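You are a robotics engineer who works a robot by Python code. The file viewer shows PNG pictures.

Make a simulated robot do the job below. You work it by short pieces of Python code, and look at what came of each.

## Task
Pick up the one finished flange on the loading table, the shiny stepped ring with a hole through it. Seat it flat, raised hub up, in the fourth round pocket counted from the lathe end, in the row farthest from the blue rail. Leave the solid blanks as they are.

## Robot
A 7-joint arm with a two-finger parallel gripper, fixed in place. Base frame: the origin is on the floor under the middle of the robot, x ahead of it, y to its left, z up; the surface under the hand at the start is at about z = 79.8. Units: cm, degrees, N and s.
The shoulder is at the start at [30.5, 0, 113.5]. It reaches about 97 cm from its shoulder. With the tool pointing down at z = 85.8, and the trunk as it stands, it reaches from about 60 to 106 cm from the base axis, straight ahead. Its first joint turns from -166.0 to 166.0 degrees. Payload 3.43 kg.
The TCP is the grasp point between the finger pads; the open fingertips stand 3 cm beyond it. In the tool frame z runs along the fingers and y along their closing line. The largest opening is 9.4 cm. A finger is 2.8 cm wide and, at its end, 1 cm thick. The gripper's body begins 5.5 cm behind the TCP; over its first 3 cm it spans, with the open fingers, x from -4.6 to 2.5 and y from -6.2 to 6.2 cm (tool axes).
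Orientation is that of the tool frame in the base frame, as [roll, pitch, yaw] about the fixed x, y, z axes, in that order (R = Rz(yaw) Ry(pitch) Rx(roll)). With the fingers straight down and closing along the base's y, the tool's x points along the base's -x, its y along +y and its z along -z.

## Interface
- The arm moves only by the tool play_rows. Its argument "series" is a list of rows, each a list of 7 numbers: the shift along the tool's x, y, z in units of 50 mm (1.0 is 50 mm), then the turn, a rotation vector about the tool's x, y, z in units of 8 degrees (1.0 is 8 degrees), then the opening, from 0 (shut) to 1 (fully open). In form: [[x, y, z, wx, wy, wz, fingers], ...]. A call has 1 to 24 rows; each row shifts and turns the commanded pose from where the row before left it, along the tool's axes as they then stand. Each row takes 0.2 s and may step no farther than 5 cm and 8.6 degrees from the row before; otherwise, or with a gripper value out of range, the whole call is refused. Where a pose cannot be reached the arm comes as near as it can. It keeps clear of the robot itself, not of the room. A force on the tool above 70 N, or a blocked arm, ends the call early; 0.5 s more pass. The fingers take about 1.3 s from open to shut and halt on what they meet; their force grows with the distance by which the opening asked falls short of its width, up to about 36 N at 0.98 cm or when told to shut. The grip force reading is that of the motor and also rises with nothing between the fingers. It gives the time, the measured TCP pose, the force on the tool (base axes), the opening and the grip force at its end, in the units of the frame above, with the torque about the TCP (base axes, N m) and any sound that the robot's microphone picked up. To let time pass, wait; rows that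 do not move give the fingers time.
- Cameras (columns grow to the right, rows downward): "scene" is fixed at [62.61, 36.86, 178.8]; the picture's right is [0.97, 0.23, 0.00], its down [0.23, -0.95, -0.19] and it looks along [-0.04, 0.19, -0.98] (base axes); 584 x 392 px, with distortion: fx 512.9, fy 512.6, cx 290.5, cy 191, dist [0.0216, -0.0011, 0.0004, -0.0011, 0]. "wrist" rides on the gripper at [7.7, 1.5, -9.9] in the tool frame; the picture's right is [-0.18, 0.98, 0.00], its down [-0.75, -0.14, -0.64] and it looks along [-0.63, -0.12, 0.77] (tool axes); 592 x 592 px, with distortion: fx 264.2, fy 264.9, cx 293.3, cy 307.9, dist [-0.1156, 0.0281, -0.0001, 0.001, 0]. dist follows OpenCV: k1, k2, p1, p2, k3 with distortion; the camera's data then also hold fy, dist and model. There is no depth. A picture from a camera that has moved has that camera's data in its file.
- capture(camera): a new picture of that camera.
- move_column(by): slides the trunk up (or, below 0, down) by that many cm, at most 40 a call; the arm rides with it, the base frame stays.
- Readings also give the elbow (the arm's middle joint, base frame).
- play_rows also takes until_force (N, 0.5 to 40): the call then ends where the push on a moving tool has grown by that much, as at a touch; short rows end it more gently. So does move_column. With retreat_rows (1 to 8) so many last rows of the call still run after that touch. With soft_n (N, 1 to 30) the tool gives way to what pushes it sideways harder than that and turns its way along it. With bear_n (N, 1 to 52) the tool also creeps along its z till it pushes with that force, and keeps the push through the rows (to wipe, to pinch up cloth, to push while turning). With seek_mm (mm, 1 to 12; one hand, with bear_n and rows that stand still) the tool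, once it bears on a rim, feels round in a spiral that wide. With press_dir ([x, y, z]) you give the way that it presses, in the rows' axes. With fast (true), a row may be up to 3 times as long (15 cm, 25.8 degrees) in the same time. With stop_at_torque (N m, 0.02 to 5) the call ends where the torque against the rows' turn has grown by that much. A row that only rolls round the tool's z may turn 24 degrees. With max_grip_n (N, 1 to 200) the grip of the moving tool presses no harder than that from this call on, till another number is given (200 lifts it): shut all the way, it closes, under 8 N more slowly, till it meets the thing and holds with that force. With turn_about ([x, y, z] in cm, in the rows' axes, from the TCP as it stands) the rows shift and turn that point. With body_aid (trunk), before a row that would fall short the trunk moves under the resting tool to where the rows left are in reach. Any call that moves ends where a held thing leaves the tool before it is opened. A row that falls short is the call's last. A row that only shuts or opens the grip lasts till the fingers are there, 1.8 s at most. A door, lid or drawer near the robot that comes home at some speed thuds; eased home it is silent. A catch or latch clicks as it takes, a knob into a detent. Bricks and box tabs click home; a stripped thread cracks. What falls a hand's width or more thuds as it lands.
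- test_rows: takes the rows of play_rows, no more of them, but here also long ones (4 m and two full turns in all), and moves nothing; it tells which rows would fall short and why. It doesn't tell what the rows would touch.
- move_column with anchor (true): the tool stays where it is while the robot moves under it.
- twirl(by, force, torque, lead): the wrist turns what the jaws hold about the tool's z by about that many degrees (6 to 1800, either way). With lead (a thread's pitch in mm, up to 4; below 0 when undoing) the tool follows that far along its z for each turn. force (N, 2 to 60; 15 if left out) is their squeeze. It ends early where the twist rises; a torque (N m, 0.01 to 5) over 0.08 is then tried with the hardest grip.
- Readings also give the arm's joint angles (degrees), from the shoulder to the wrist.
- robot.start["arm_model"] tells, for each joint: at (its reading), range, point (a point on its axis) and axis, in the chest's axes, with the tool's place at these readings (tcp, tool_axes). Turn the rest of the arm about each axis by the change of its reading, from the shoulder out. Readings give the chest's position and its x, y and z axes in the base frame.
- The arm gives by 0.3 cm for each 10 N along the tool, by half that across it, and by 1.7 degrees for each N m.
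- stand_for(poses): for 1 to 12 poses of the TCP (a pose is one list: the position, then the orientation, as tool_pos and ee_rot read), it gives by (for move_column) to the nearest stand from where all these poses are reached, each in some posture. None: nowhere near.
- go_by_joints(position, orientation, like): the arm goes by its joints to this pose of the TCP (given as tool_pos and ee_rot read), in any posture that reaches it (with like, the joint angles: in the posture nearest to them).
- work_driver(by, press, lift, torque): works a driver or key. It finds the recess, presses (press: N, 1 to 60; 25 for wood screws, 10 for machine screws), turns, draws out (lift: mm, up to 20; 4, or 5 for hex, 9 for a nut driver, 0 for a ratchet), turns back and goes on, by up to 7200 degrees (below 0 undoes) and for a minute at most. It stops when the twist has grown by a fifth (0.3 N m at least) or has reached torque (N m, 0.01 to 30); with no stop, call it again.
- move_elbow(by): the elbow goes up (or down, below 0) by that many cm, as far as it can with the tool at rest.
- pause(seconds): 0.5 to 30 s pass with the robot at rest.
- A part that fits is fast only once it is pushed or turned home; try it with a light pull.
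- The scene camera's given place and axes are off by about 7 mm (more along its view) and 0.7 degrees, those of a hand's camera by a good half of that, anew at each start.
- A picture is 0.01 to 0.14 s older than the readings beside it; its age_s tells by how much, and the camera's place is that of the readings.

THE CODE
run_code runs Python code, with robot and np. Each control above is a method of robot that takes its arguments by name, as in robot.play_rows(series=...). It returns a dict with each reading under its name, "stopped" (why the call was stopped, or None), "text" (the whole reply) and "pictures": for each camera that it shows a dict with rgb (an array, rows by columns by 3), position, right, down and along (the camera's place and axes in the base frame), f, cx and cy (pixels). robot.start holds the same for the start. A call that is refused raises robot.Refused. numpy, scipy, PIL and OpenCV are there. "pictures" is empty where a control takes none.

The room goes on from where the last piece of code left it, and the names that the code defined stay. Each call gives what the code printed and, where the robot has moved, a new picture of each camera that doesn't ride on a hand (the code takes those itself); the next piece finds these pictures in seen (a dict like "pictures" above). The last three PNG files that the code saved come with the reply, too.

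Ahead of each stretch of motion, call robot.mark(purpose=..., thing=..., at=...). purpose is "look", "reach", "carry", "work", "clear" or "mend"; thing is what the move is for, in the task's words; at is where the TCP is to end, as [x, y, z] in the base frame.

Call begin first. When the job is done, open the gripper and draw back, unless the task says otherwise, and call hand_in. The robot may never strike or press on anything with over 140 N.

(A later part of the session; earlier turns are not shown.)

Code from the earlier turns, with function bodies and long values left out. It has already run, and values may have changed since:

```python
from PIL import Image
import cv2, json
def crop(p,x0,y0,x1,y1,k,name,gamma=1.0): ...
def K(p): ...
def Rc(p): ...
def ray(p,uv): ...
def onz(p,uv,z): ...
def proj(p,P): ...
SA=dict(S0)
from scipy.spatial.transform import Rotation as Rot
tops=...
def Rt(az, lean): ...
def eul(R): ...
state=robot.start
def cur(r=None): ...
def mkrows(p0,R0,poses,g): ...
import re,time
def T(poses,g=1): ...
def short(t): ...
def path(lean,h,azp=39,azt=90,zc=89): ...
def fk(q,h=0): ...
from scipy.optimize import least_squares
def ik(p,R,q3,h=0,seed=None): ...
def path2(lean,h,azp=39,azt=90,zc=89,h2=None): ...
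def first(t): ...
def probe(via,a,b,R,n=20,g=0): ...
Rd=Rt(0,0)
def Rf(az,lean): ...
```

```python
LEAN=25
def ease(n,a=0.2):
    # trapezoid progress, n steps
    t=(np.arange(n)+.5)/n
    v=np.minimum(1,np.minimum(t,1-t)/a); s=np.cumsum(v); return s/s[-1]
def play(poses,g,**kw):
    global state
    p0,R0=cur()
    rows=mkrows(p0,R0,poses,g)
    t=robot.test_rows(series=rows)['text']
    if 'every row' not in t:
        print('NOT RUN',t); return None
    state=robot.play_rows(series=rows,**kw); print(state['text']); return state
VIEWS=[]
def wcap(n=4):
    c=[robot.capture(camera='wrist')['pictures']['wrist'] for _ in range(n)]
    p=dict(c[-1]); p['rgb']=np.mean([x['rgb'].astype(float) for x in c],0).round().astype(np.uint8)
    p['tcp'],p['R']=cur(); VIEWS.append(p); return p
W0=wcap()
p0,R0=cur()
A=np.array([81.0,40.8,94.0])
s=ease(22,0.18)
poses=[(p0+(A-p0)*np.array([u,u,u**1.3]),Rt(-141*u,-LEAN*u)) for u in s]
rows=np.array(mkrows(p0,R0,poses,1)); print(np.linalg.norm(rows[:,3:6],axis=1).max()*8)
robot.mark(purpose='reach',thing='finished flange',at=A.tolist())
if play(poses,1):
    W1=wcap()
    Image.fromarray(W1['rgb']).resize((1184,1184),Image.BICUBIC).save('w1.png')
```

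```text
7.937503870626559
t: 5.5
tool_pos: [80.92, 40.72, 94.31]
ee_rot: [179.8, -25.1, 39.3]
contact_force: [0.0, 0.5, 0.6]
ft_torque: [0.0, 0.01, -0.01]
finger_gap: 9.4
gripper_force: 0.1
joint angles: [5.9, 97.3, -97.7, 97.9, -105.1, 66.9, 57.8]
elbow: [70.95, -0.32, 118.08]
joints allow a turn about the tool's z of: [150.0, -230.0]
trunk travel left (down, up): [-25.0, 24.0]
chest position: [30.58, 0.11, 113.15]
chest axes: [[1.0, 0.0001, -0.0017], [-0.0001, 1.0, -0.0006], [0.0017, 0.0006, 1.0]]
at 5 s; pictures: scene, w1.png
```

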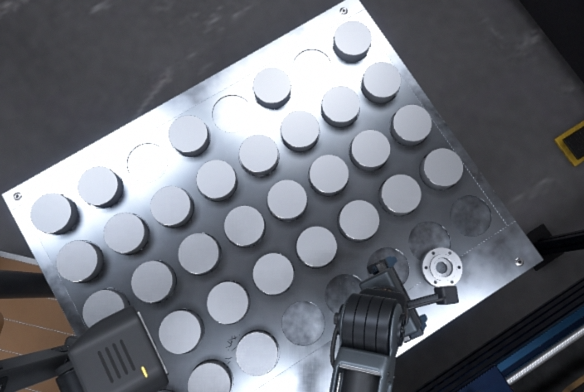

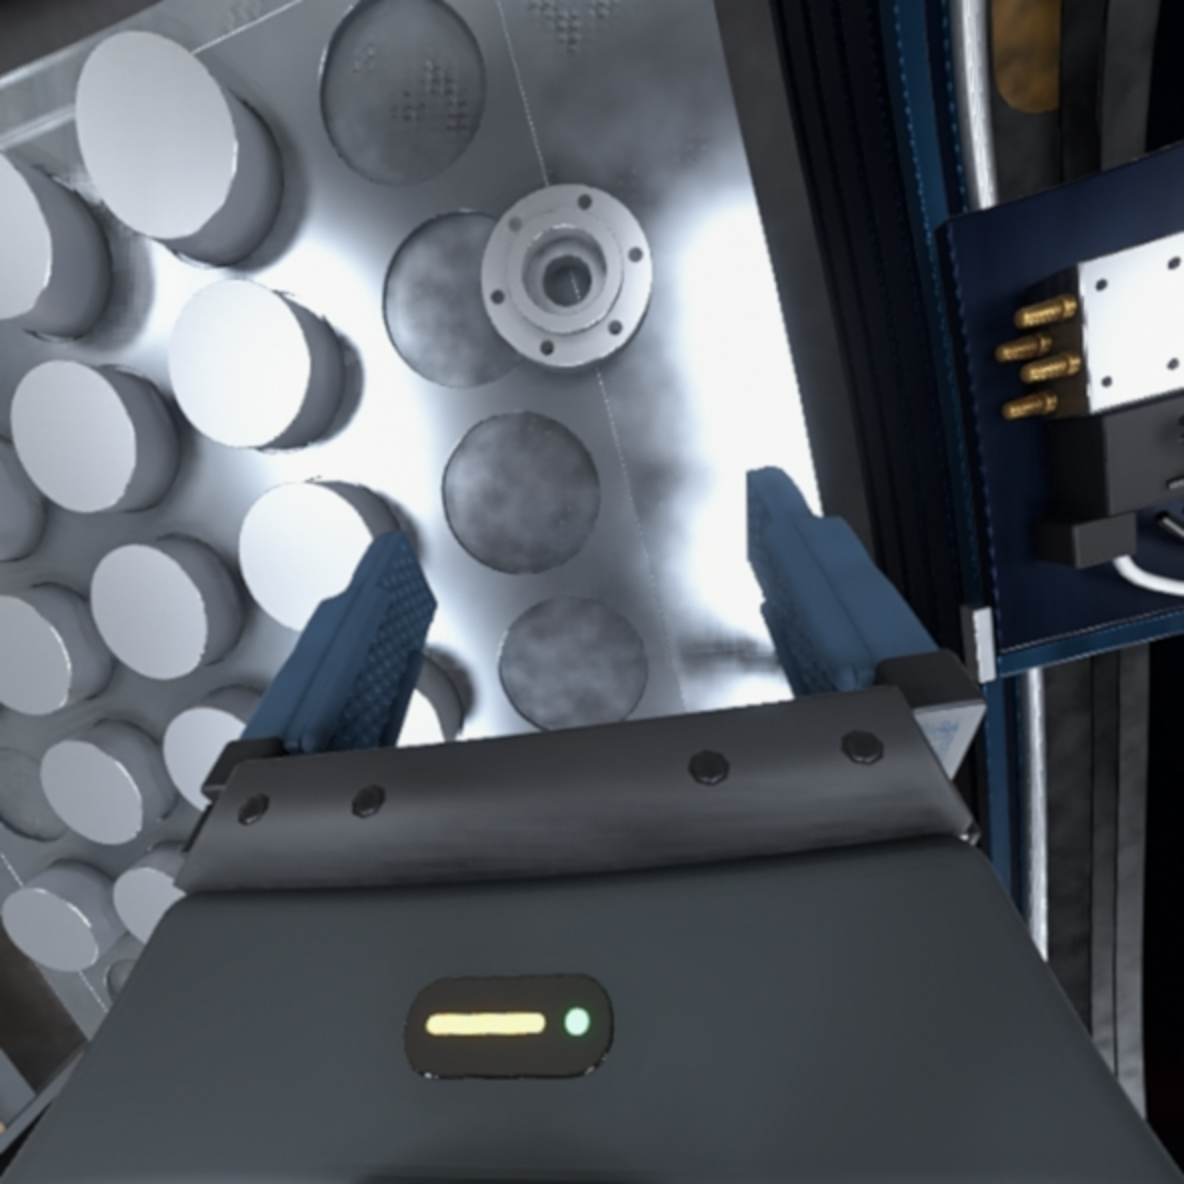

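```python
crop(W1,225,80,345,200,10,'a.png')
crop(W1,150,0,350,380,4,'b.png')
S1=seen['scene']
print({a:b for a,b in W1.items() if a not in('rgb','R')})
```

```text
{'position': array([ 84.08,  41.42, 106.55]), 'right': array([ 0.49, -0.87, -0.08]), 'down': array([-0.83, -0.49,  0.26]), 'along': array([-0.26, -0.07, -0.96]), 'f': 264.2, 'cx': 293.3, 'cy': 307.9, 'fy': 264.9, 'dist': array([-0.12,  0.03, -0.  ,  0.  ,  0.  ]), 'model': 'radial', 'age_s': 0.034, 'tcp': array([80.92, 40.72, 94.31])}
at 5 s; pictures: a.png, b.png
```

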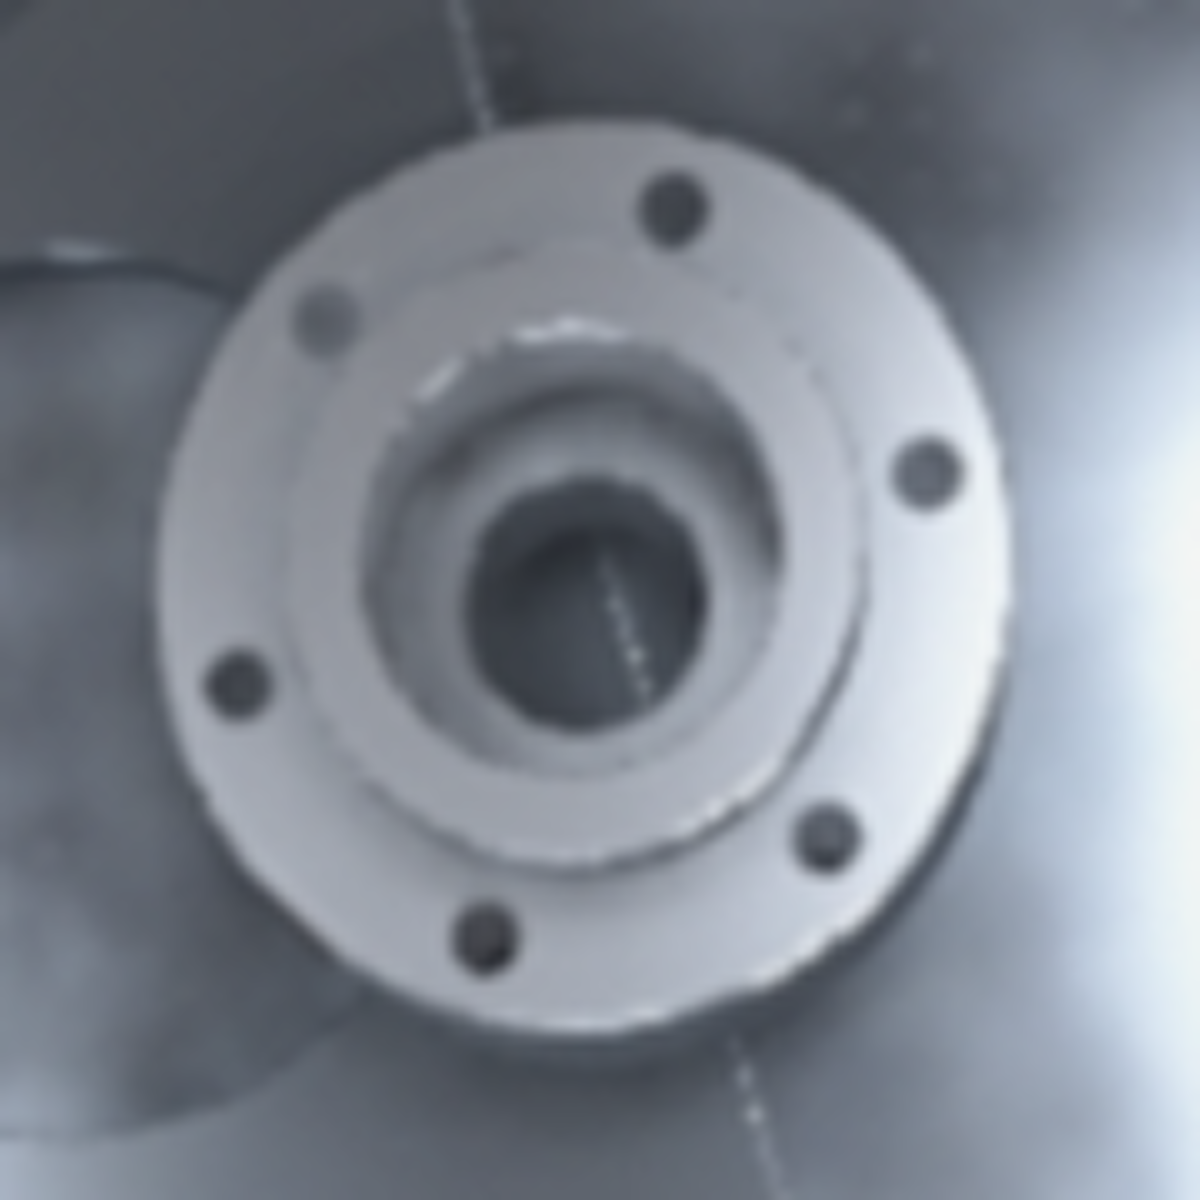

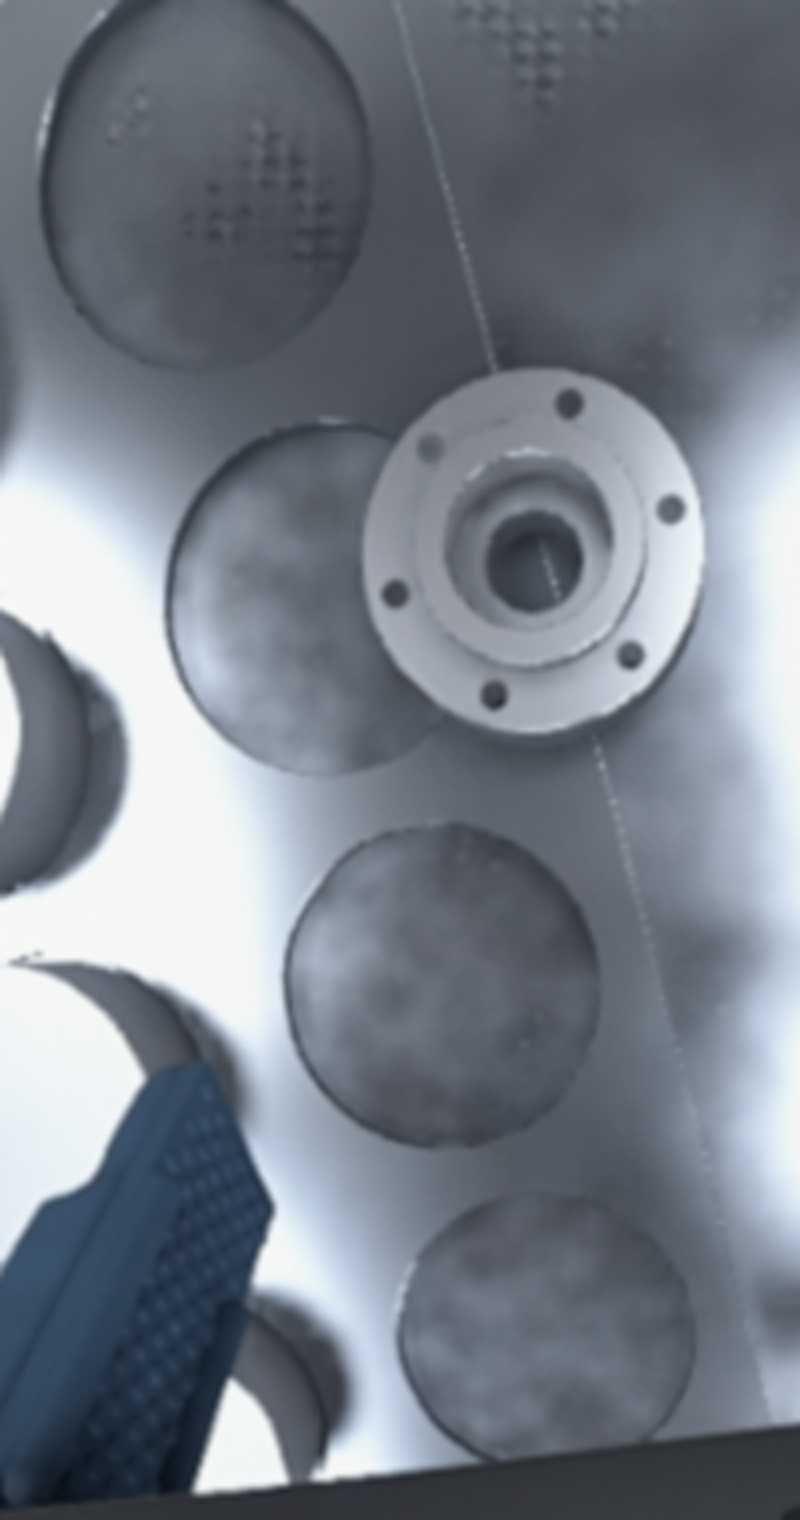

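```python
from scipy import ndimage as ndi
def un(pts,x0,y0,k): return (np.array(pts,float)+.5)/k-.5+[x0,y0]
holesW1=un([(673,209),(927,473),(827,838),(486,938),(239,685),(326,320)],225,80,10)
holesS=un([(686,543),(600,720),(401,721),(289,548),(376,373),(573,371)],402,222,12)
for z in (80.8,81.8,82.8):
    a=onz(W1,holesW1,z); b=onz(SA,holesS,z)
    print(z,a.mean(0),np.linalg.norm(a-a.mean(0),axis=1),b.mean(0),np.linalg.norm(b-b.mean(0),axis=1).mean())
print(onz(W1,holesW1,81.8),onz(SA,holesS,81.8))
def fitc(P):
    A_=np.c_[2*P[:,:2],np.ones(len(P))]; s=np.linalg.lstsq(A_,(P[:,:2]**2).sum(1),rcond=None)[0]
    r=np.sqrt(s[2]+s[0]**2+s[1]**2); return s[:2],r,np.std(np.linalg.norm(P[:,:2]-s[:2],axis=1))
pk={ (4,2):[(446,822),(600,985),(445,1148),(285,985),(330,862),(560,872),(555,1105),(330,1100)],
     (4,1):[(325,420),(165,605),(320,776),(210,470),(215,735),(440,722)],
     (4,0):[(38,180),(195,372),(372,170),(80,310),(320,310),(320,20),(100,5)],
     (4,3):[(540,1190),(397,1330),(695,1335),(440,1228),(650,1230),(440,1430)]}
for k,v in pk.items(): print(k,fitc(onz(W1,un(v,150,0,4),79.8)))
rim=un([(600,118),(1012,570),(575,1036),(158,580),(290,250),(890,240),(870,915),(270,895)],225,80,10)
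for z in (80.8,81.8,82.8): print(z,fitc(onz(W1,rim,z)))
```

```text
80.8 [90.3  48.35 80.8 ] [3.22 3.23 3.23 3.23 3.23 3.23] [89.39 48.1  80.8 ] 3.125816314360634
81.8 [90.06 48.08 81.8 ] [3.1  3.11 3.1  3.1  3.1  3.11] [89.12 47.98 81.8 ] 3.0939202295202186
82.8 [89.82 47.82 82.8 ] [2.97 2.98 2.98 2.98 2.98 2.98] [88.85 47.87 82.8 ] 3.062024144679802
[[93.07 48.83 81.8 ]
 [92.22 45.85 81.8 ]
 [89.21 45.1  81.8 ]
 [87.05 47.33 81.8 ]
 [87.9  50.32 81.8 ]
 [90.92 51.07 81.8 ]] [[92.11 48.74 81.8 ]
 [91.28 45.75 81.8 ]
 [88.29 45.02 81.8 ]
 [86.13 47.22 81.8 ]
 [86.96 50.22 81.8 ]
 [89.95 50.96 81.8 ]]
(4, 2) (array([80.52, 45.67]), np.float64(4.089608014260598), np.float64(0.04491622321813437))
(4, 1) (array([87.27, 52.57]), np.float64(4.0818370533224595), np.float64(0.050373800666414746))
(4, 0) (array([94.25, 59.51]), np.float64(4.077372723201544), np.float64(0.035773611416900934))
(4, 3) (array([73.75, 38.86]), np.float64(4.106268191567073), np.float64(0.0330617534426654))
80.8 (array([90.28, 48.31]), np.float64(3.926002774917936), np.float64(0.029226976253686532))
81.8 (array([90.04, 48.05]), np.float64(3.7735366477373375), np.float64(0.0280919480496583))
82.8 (array([89.8 , 47.78]), np.float64(3.621070520554585), np.float64(0.026956919845631696))
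at 5 s; pictures: none, as the robot has not moved
```

```python
crop(W1,110,245,240,385,8,'a.png',0.7)
crop(W1,355,220,495,360,8,'b.png',0.7)
def toolcam(p):
    q=dict(p); Ri=p['R'].inv()
    q['position']=Ri.apply(p['position']-p['tcp'])
    for k in ('right','down','along'): q[k]=Ri.apply(p[k])
    return q
for v in VIEWS:
    tc=toolcam(v); print(tc['position'],np.round(Rc(tc),4).tolist())
tc=toolcam(W1)
for y in (-4.7,4.7):
    print(y,proj(tc,[[1.4,y,3],[-1.4,y,3],[1.4,y,0],[-1.4,y,0]]))
```

```text
[ 7.71  1.58 -9.97] [[-0.1854, -0.7532, -0.6311], [0.9827, -0.142, -0.1193], [0.0002, -0.6423, 0.7665]]
[ 7.81  1.49 -9.85] [[-0.1859, -0.7531, -0.6311], [0.9826, -0.1423, -0.1197], [0.0004, -0.6424, 0.7664]]
-4.7 [[206.53 262.51]
 [223.56 300.84]
 [190.55 294.77]
 [212.51 335.45]]
4.7 [[376.65 233.2 ]
 [376.46 277.44]
 [393.77 262.47]
 [390.9  310.88]]
at 5 s; pictures: a.png, b.png
```

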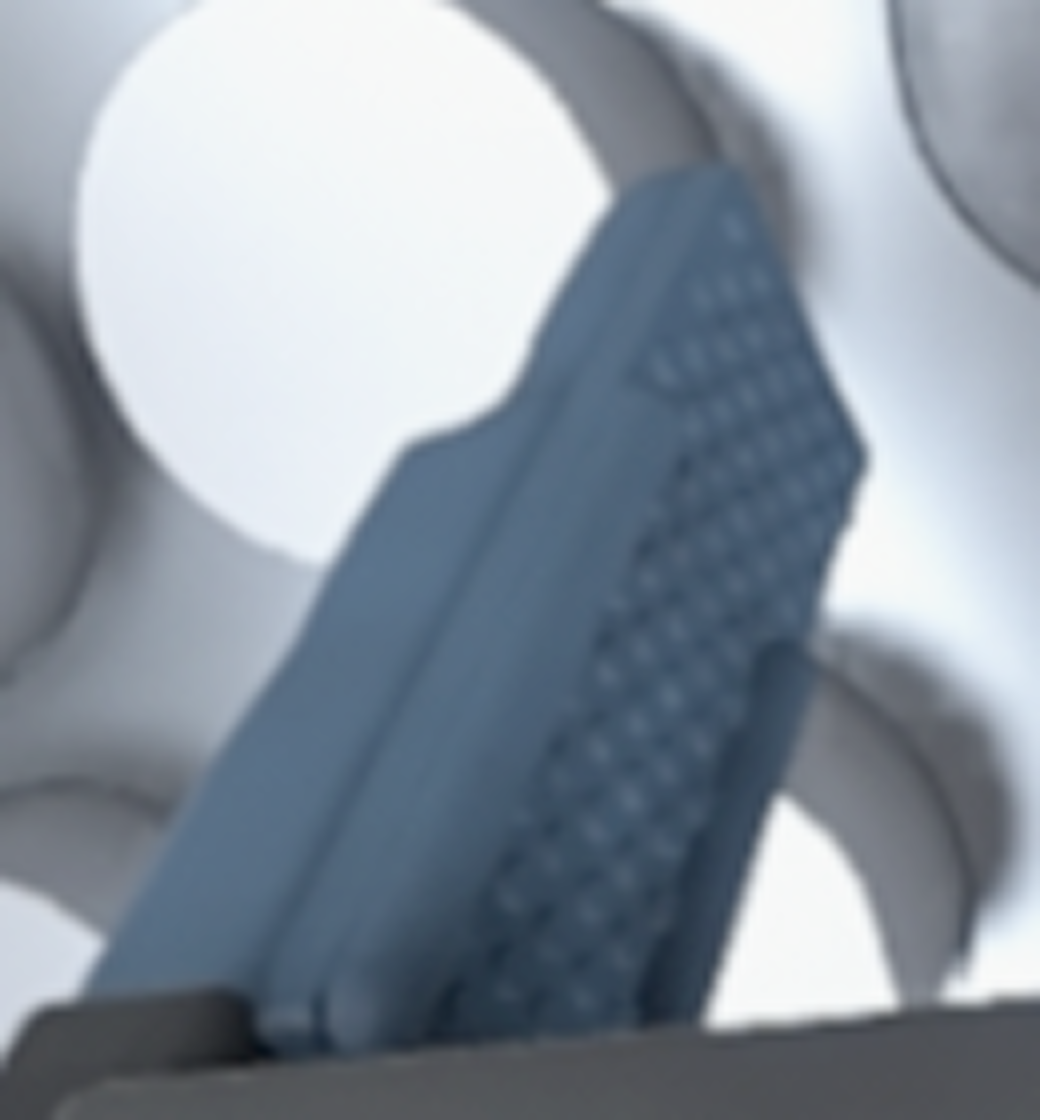

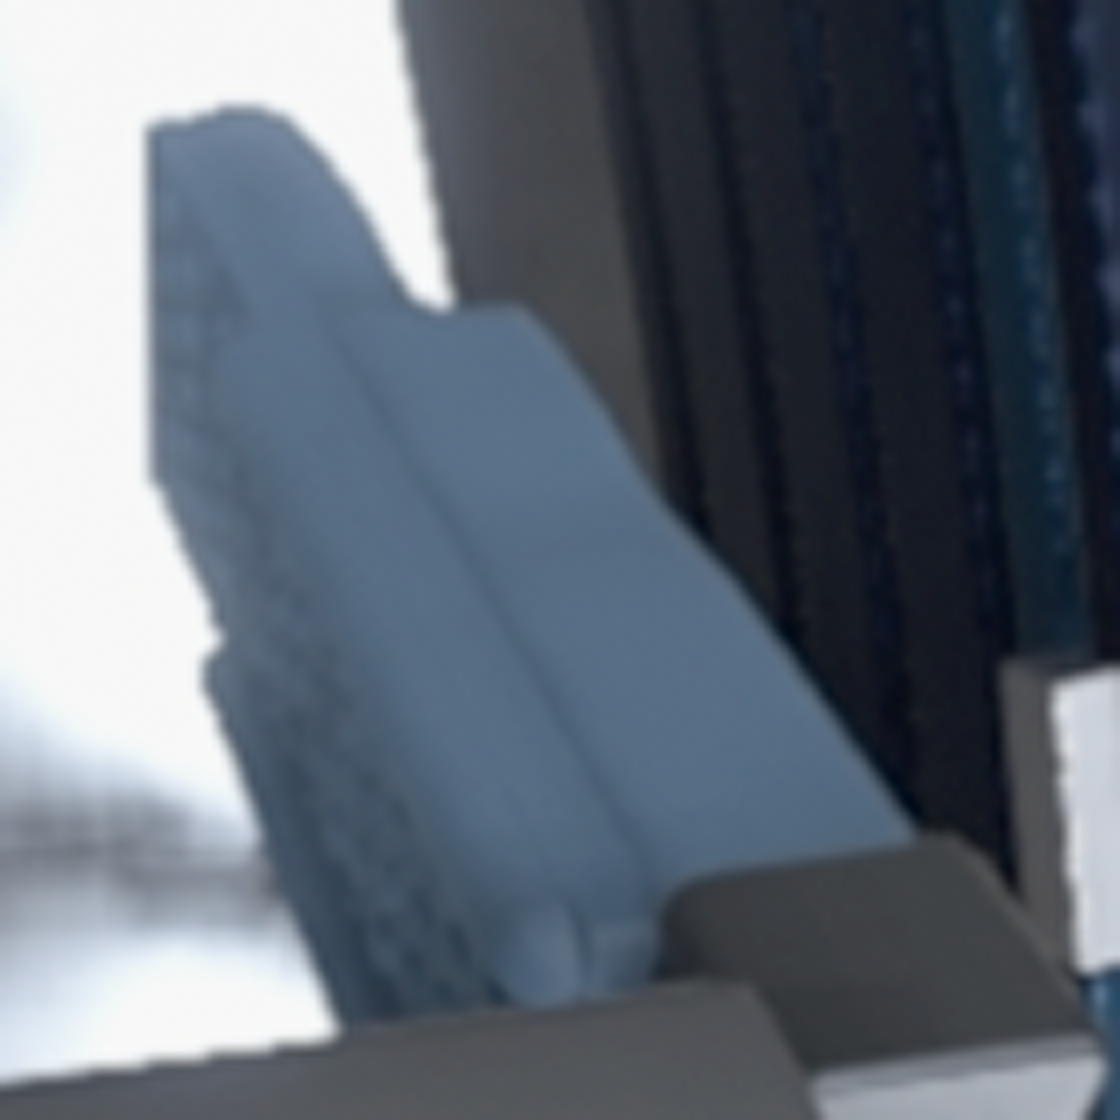

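```python
CM_P=np.array([7.76,1.53,-9.9]); CM_R=Rc(toolcam(W1))
TIPS3=np.array([[1.4,-4.7,3],[-1.4,-4.7,3],[1.4,4.7,3],[-1.4,4.7,3]])
TIPS2=np.array([[201.9,264.8],[218.2,301.3],[373.2,235.4],[373.8,279.7]])
def camw(v,d):
    # nominal camera of the view, corrected by d (shift in camera axes, rotvec deg in camera axes)
    q=dict(v); R=Rc(v); q['position']=v['position']+R@d[:3]
    R2=R@Rot.from_rotvec(d[3:6],degrees=True).as_matrix()
    q['right'],q['down'],q['along']=R2.T; return q
G=dict(gx=43.3,gy=68.8,ga=45.2,pc=9.62,pr=10.55,zt=79.8,rp=4.05,rb=3.8,zb=83.3,fx=90.05,fy=48.07,zf=81.8,rf=3.77,rh=3.1,fa=14.0)
def cell(g,r,c):
    a=np.radians(g['ga']); e=np.array([np.cos(a),np.sin(a)]); n=np.array([np.sin(a),-np.cos(a)])
    return np.array([g['gx'],g['gy']])-e*(c-3)*g['pc']+n*r*g['pr']
def circ(c,r,z,n=72):
    t=np.arange(n)*2*np.pi/n; return np.c_[c[0]+r*np.cos(t),c[1]+r*np.sin(t),np.full(n,z)]
EMPTY=[(0,1),(0,3),(0,5),(4,0),(4,1),(4,2),(4,3),(4,4)]
BL=[(r,c) for r in range(5) for c in range(8) if (r,c) not in EMPTY]
def overlay(v,g,name,k=2,off={},extra=[],box=None,gamma=1):
    im=cv2.resize((255*(v['rgb']/255.)**gamma).astype(np.uint8),None,fx=k,fy=k,interpolation=cv2.INTER_CUBIC)
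    def dots(P,col):
        Q=(P-v['position'])@Rc(v)
        ok=(Q[:,2]>1)&(np.hypot(Q[:,0],Q[:,1])<1.9*Q[:,2])
        if ok.sum()==0: return
        for u in proj(v,P[ok]): cv2.circle(im,tuple(int(round(x)) for x in (u+.5)*k-.5),1,col,-1)
    for rc in EMPTY: dots(circ(cell(g,*rc),g['rp'],g['zt'],48),(255,0,0))
    for rc in BL: dots(circ(cell(g,*rc)+off.get(rc,0),g['rb'],g['zb'],48),(0,200,0))
    for P in extra: dots(P,(255,160,0))
    if box: im=im[box[1]*k:box[3]*k,box[0]*k:box[2]*k]
    Image.fromarray(im).save(name)
fl=[circ((G['fx'],G['fy']),G['rf'],G['zf'],48)]
overlay(W1,G,'a.png',extra=fl); overlay(W0,G,'b.png',extra=fl); overlay(S1,G,'c.png',3,extra=fl)
```

```text
at 5 s; pictures: a.png, b.png, c.png
```

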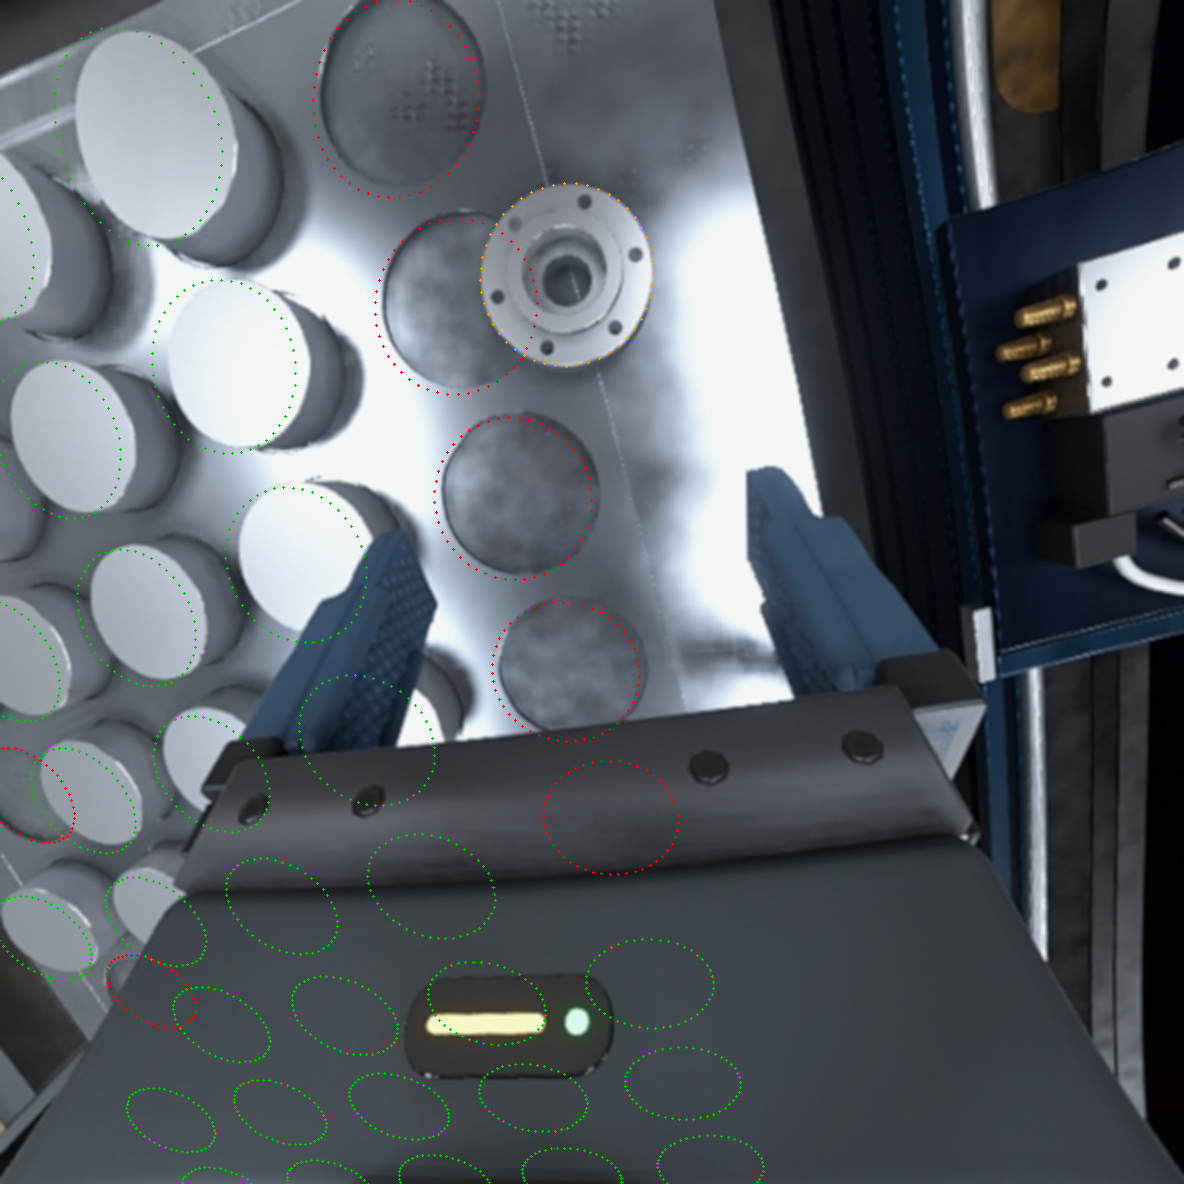

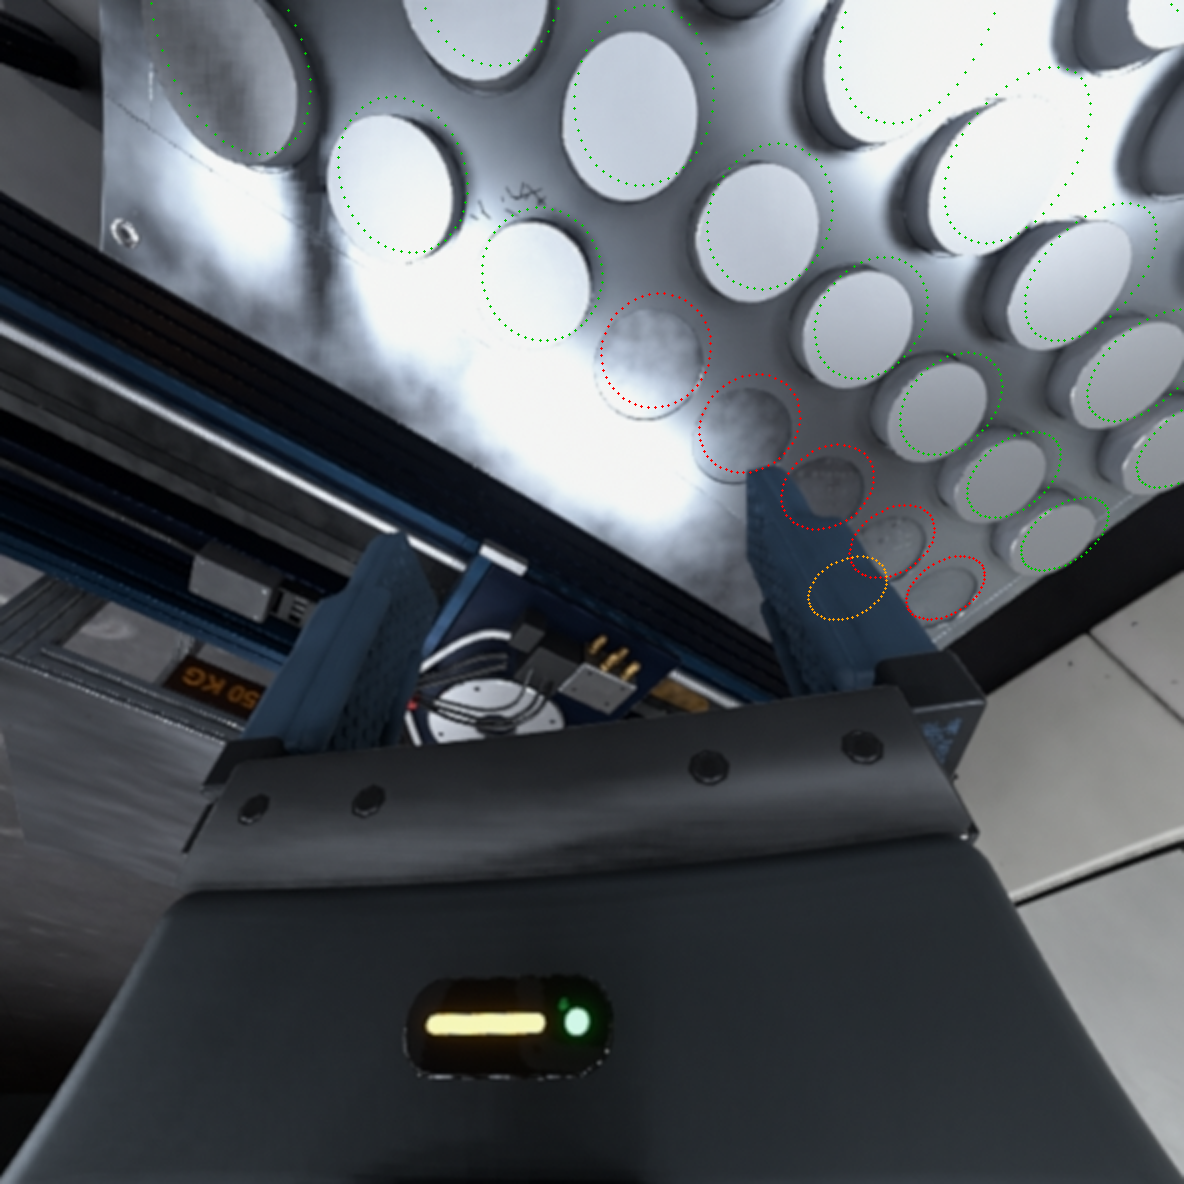

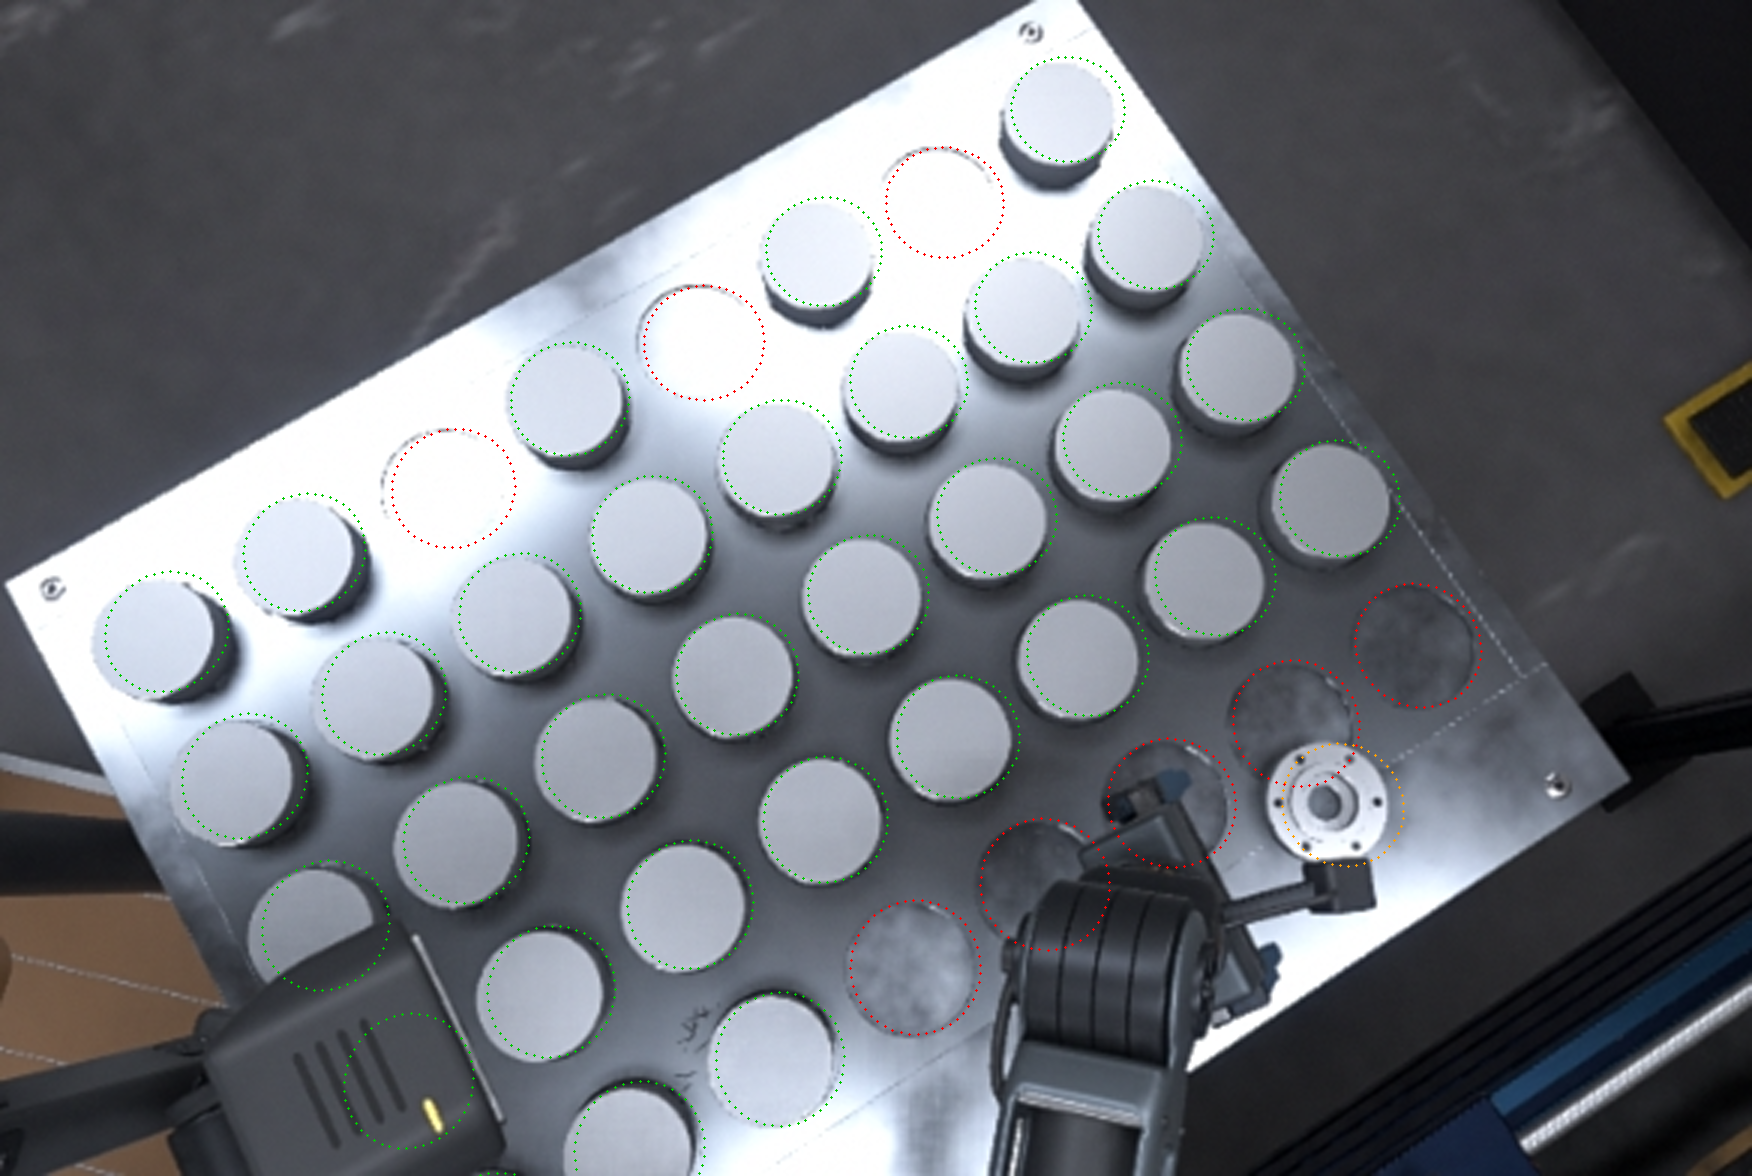

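```python
# mask of the gripper in wrist pictures (open fingers)
def polymask(polys,shape,grow=4):
    m=np.zeros(shape,np.uint8)
    for P in polys: cv2.fillPoly(m,[np.array(P,np.int32)],1)
    return ndi.binary_dilation(m,iterations=grow)
BODY=[(0,592),(90,440),(100,390),(115,370),(200,372),(440,340),(440,328),(478,324),(494,350),(480,390),(592,592)]
FL=[(120,372),(160,300),(186,268),(202,264),(220,301),(200,375)]
FR=[(373,233),(392,232),(408,257),(421,257),(472,328),(398,350),(374,282)]
MW=polymask([BODY,FL,FR],(592,592))
MS=polymask([[(60,345),(130,303),(172,378),(172,392),(55,392)],[(330,392),(335,300),(365,255),(400,255),(460,280),(460,305),(428,335),(400,392)]],(392,584),3)
def edges(v,C,mask,sign,w,thr=6,n=72):
    # C: (n,3) closed curve; returns sub-pixel edge points; sign=-1: darker outside
    gray=v.setdefault('gray',v['rgb'].astype(float).mean(2)); H,W=gray.shape
    Q=(C-v['position'])@Rc(v)
    if (Q[:,2]<2).any() or (np.hypot(Q[:,0],Q[:,1])>1.9*Q[:,2]).any(): return np.zeros((0,2))
    U=proj(v,C); t=np.roll(U,-1,0)-np.roll(U,1,0); t/=np.linalg.norm(t,axis=1)[:,None]
    N=np.c_[t[:,1],-t[:,0]]; N*=np.sign(((U-U.mean(0))*N).sum(1))[:,None]
    s=np.arange(-w-1,w+1.01,.25); out=[]
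    for u,nn,tt in zip(U,N,t):
        if not(w+3<u[0]<W-w-4 and w+3<u[1]<H-w-4) or mask[int(u[1]),int(u[0])]: continue
        pr=np.mean([ndi.map_coordinates(gray,((u+k*tt)[None]+s[:,None]*nn).T[::-1],order=1) for k in (-.7,0,.7)],0)
        d=ndi.gaussian_filter1d(pr,2,order=1,mode='nearest')*4*sign
        i=4+np.argmax(d[4:-4])
        if d[i]<thr or i in(4,len(s)-5) or pr.max()>244: continue
        den=d[i-1]-2*d[i]+d[i+1]
        out.append(u+(s[i]+(.125*(d[i-1]-d[i+1])/den if den<0 else 0))*nn)
    return np.array(out).reshape(-1,2)
GK=list(G.keys())
class BA:
    def __init__(s): s.g=dict(G); s.dw=np.zeros(6); s.ds=np.zeros(6); s.dv={}; s.off={rc:np.zeros(2) for rc in BL}; s.views={}; s.pts={}; s.circ={}; s.holes={}; s.mask={}
    def add(s,name,v,mask): s.views[name]=v; s.mask[name]=mask; s.dv[name]=np.zeros(6); s.circ[name]={}; s.pts[name]={}
    def cam(s,name): return camw(s.views[name],s.ds if name[0]=='S' else s.dw+s.dv[name])
    def geo(s,key):
        g=s.g
        if key=='F': return np.array([g['fx'],g['fy']]),g['rf'],g['zf']
        if key in s.off: return cell(g,*key)+s.off[key],g['rb'],g['zb']
        return cell(g,*key),g['rp'],g['zt']
    def pack(s): return np.r_[[s.g[k] for k in GK],s.dw,s.ds,np.concatenate([s.dv[k] for k in s.views]),np.concatenate([s.off[k] for k in BL])]
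    def unpack(s,x):
        n=len(GK); s.g=dict(zip(GK,x[:n])); s.dw=x[n:n+6]; s.ds=x[n+6:n+12]; n+=12
        for k in s.views: s.dv[k]=x[n:n+6]; n+=6
        for k in BL: s.off[k]=x[n:n+2]; n+=2
    def res(s,x,rep=False):
        s.unpack(x); g=s.g; R=[]
        for name in s.views:
            c=s.cam(name); Rm=Rc(c); o=c['position']; rr=[]
            for key,nrm in s.circ[name].items():
                ce,r,z=s.geo(key); d=nrm@Rm.T; k=(z-o[2])/d[:,2]; P=o[:2]+d[:,:2]*k[:,None]
                e=(np.linalg.norm(P-ce,axis=1)-r)*c['f']/k/0.6
                rr.append(np.sign(e)*np.sqrt(2*np.log1p(e*e/2))*min(1,np.sqrt(12/len(e))))
            for key,uv in s.pts[name].items():
                ce,r,z=s.geo(key); rr.append((proj(c,[[*ce,z]])[0]-uv)/1.5)
            if name in s.holes:
                a=np.radians(g['fa']-60*np.arange(6)); P=np.c_[g['fx']+g['rh']*np.cos(a),g['fy']+g['rh']*np.sin(a),np.full(6,g['zf'])]
                rr.append(((proj(c,P)-s.holes[name])/0.3).ravel())
            if rep and rr: print(name,len(s.circ[name]),'rms',np.sqrt(np.mean(np.concatenate(rr)**2)).round(2))
            R+=rr; R.append(s.dv[name]/[.06,.06,.06,.1,.1,.1])
        tc=dict(W1); tc['position']=CM_P; tc['right'],tc['down'],tc['along']=CM_R.T
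        e=(proj(camw(tc,s.dw),TIPS3)-TIPS2).ravel()/2.0
        if rep: print('tips',e*2)
        R+=[e,s.dw/[.3,.3,.3,.35,.35,.35],s.ds/[.6,.6,1,.6,.6,.6],np.concatenate([s.off[k] for k in BL])/.12,[(g['zt']-79.8)/.3],(np.array([g[k]-G[k] for k in GK]))/5]
        return np.concatenate(R)
    def solve(s):
        r=least_squares(s.res,s.pack(),max_nfev=25); s.res(r.x,True)
        s.sd=np.sqrt(np.diag(np.linalg.inv(r.jac.T@r.jac)))
        print({k:(round(float(v),2),round(float(e),2)) for (k,v),e in zip(s.g.items(),s.sd)}); print('dw',s.dw,'ds',s.ds)
    def setc(s,name,key,uv):
        v=s.views[name]; s.circ[name][key]=ray(v,uv)@Rc(v)
    def auto(s,name,w,keys=None):
        c=s.cam(name); s.pts[name]={}
        for key in keys or BL:
            E=edges(c,circ(*s.geo(key)),s.mask[name],-1,w)
            if len(E)>=12: s.setc(name,key,E)
            else: s.circ[name].pop(key,None)
ba=BA(); ba.add('S1',S1,MS); ba.add('W0',W0,MW); ba.add('W1',W1,MW)
ba.pts['S1']={k:(np.array(v)-1)/3 for k,v in tops.items()}
ba.pts['W0']={k:(np.array(v)-.5)/2 for k,v in {(4,6):(391,189),(4,5):(534,285),(3,5):(630,116),(3,4):(757,232),(3,3):(858,328),(3,2):(936,411),(3,1):(998,479),(4,4):(648,363),(4,3):(741,436),(2,3):(1069,285)}.items()}
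ba.pts['W1']={k:(np.array(v)-.5)/2 for k,v in {(3,0):(157,135),(3,1):(240,363),(2,1):(73,436),(2,2):(149,611),(1,3):(91,793)}.items()}
for k,v in pk.items(): ba.setc('W1',k,un(v,150,0,4))
ba.setc('W1','F',rim)
ba.holes={'W1':holesW1,'S1':holesS}
ba.solve()
for w in (3,2):
    for n in ba.views: ba.auto(n,w)
    ba.solve()
fl=[circ(*ba.geo('F'),48)]
overlay(ba.cam('W1'),ba.g,'a.png',off=ba.off,extra=fl); overlay(ba.cam('W0'),ba.g,'b.png',off=ba.off,extra=fl); overlay(ba.cam('S1'),ba.g,'c.png',3,off=ba.off,extra=fl)
```

```text
S1 0 rms 0.88
W0 0 rms 6.73
W1 5 rms 0.85
tips [ 1.34  0.33  1.95  1.31 -1.56  2.94 -2.37  1.83]
{'gx': (44.34, 0.26), 'gy': (68.25, 0.26), 'ga': (45.15, 0.27), 'pc': (9.62, 0.05), 'pr': (10.44, 0.07), 'zt': (80.1, 0.17), 'rp': (4.07, 0.03), 'rb': (3.8, 5.0), 'zb': (83.41, 0.19), 'fx': (90.23, 0.12), 'fy': (48.02, 0.12), 'zf': (82.14, 0.3), 'rf': (3.72, 0.05), 'rh': (3.07, 0.03), 'fa': (14.34, 0.32)}
dw [ 0.22 -0.4  -0.17 -0.61  0.01 -0.66] ds [ 0.58  0.54  0.21  0.18  0.39 -0.  ]
S1 29 rms 0.27
W0 10 rms 0.85
W1 14 rms 0.45
tips [-0.46 -1.39  0.61  0.67 -0.68 -0.59 -1.27 -0.4 ]
{'gx': (43.6, 0.19), 'gy': (68.48, 0.21), 'ga': (45.42, 0.24), 'pc': (9.71, 0.04), 'pr': (10.63, 0.04), 'zt': (79.68, 0.15), 'rp': (4.08, 0.02), 'rb': (3.78, 0.01), 'zb': (82.53, 0.15), 'fx': (90.25, 0.11), 'fy': (47.97, 0.11), 'zf': (81.67, 0.25), 'rf': (3.77, 0.04), 'rh': (3.1, 0.03), 'fa': (14.32, 0.3)}
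dw [ 0.2  -0.12  0.11  0.15  0.12 -0.31] ds [ 0.04  0.45 -0.13  0.06  0.51 -0.24]
S1 29 rms 0.19
W0 15 rms 0.28
W1 16 rms 0.38
tips [-0.41 -1.37  0.61  0.68 -0.79 -0.49 -1.39 -0.34]
{'gx': (43.44, 0.18), 'gy': (68.49, 0.19), 'ga': (45.53, 0.22), 'pc': (9.74, 0.04), 'pr': (10.67, 0.04), 'zt': (79.63, 0.15), 'rp': (4.09, 0.02), 'rb': (3.78, 0.01), 'zb': (82.45, 0.15), 'fx': (90.3, 0.11), 'fy': (48.01, 0.11), 'zf': (81.56, 0.24), 'rf': (3.79, 0.04), 'rh': (3.12, 0.03), 'fa': (14.43, 0.29)}
dw [ 0.19 -0.1   0.1   0.2   0.16 -0.32] ds [ 0.25  0.09 -0.4  -0.15  0.35 -0.35]
at 5 s; pictures: a.png, b.png, c.png
```

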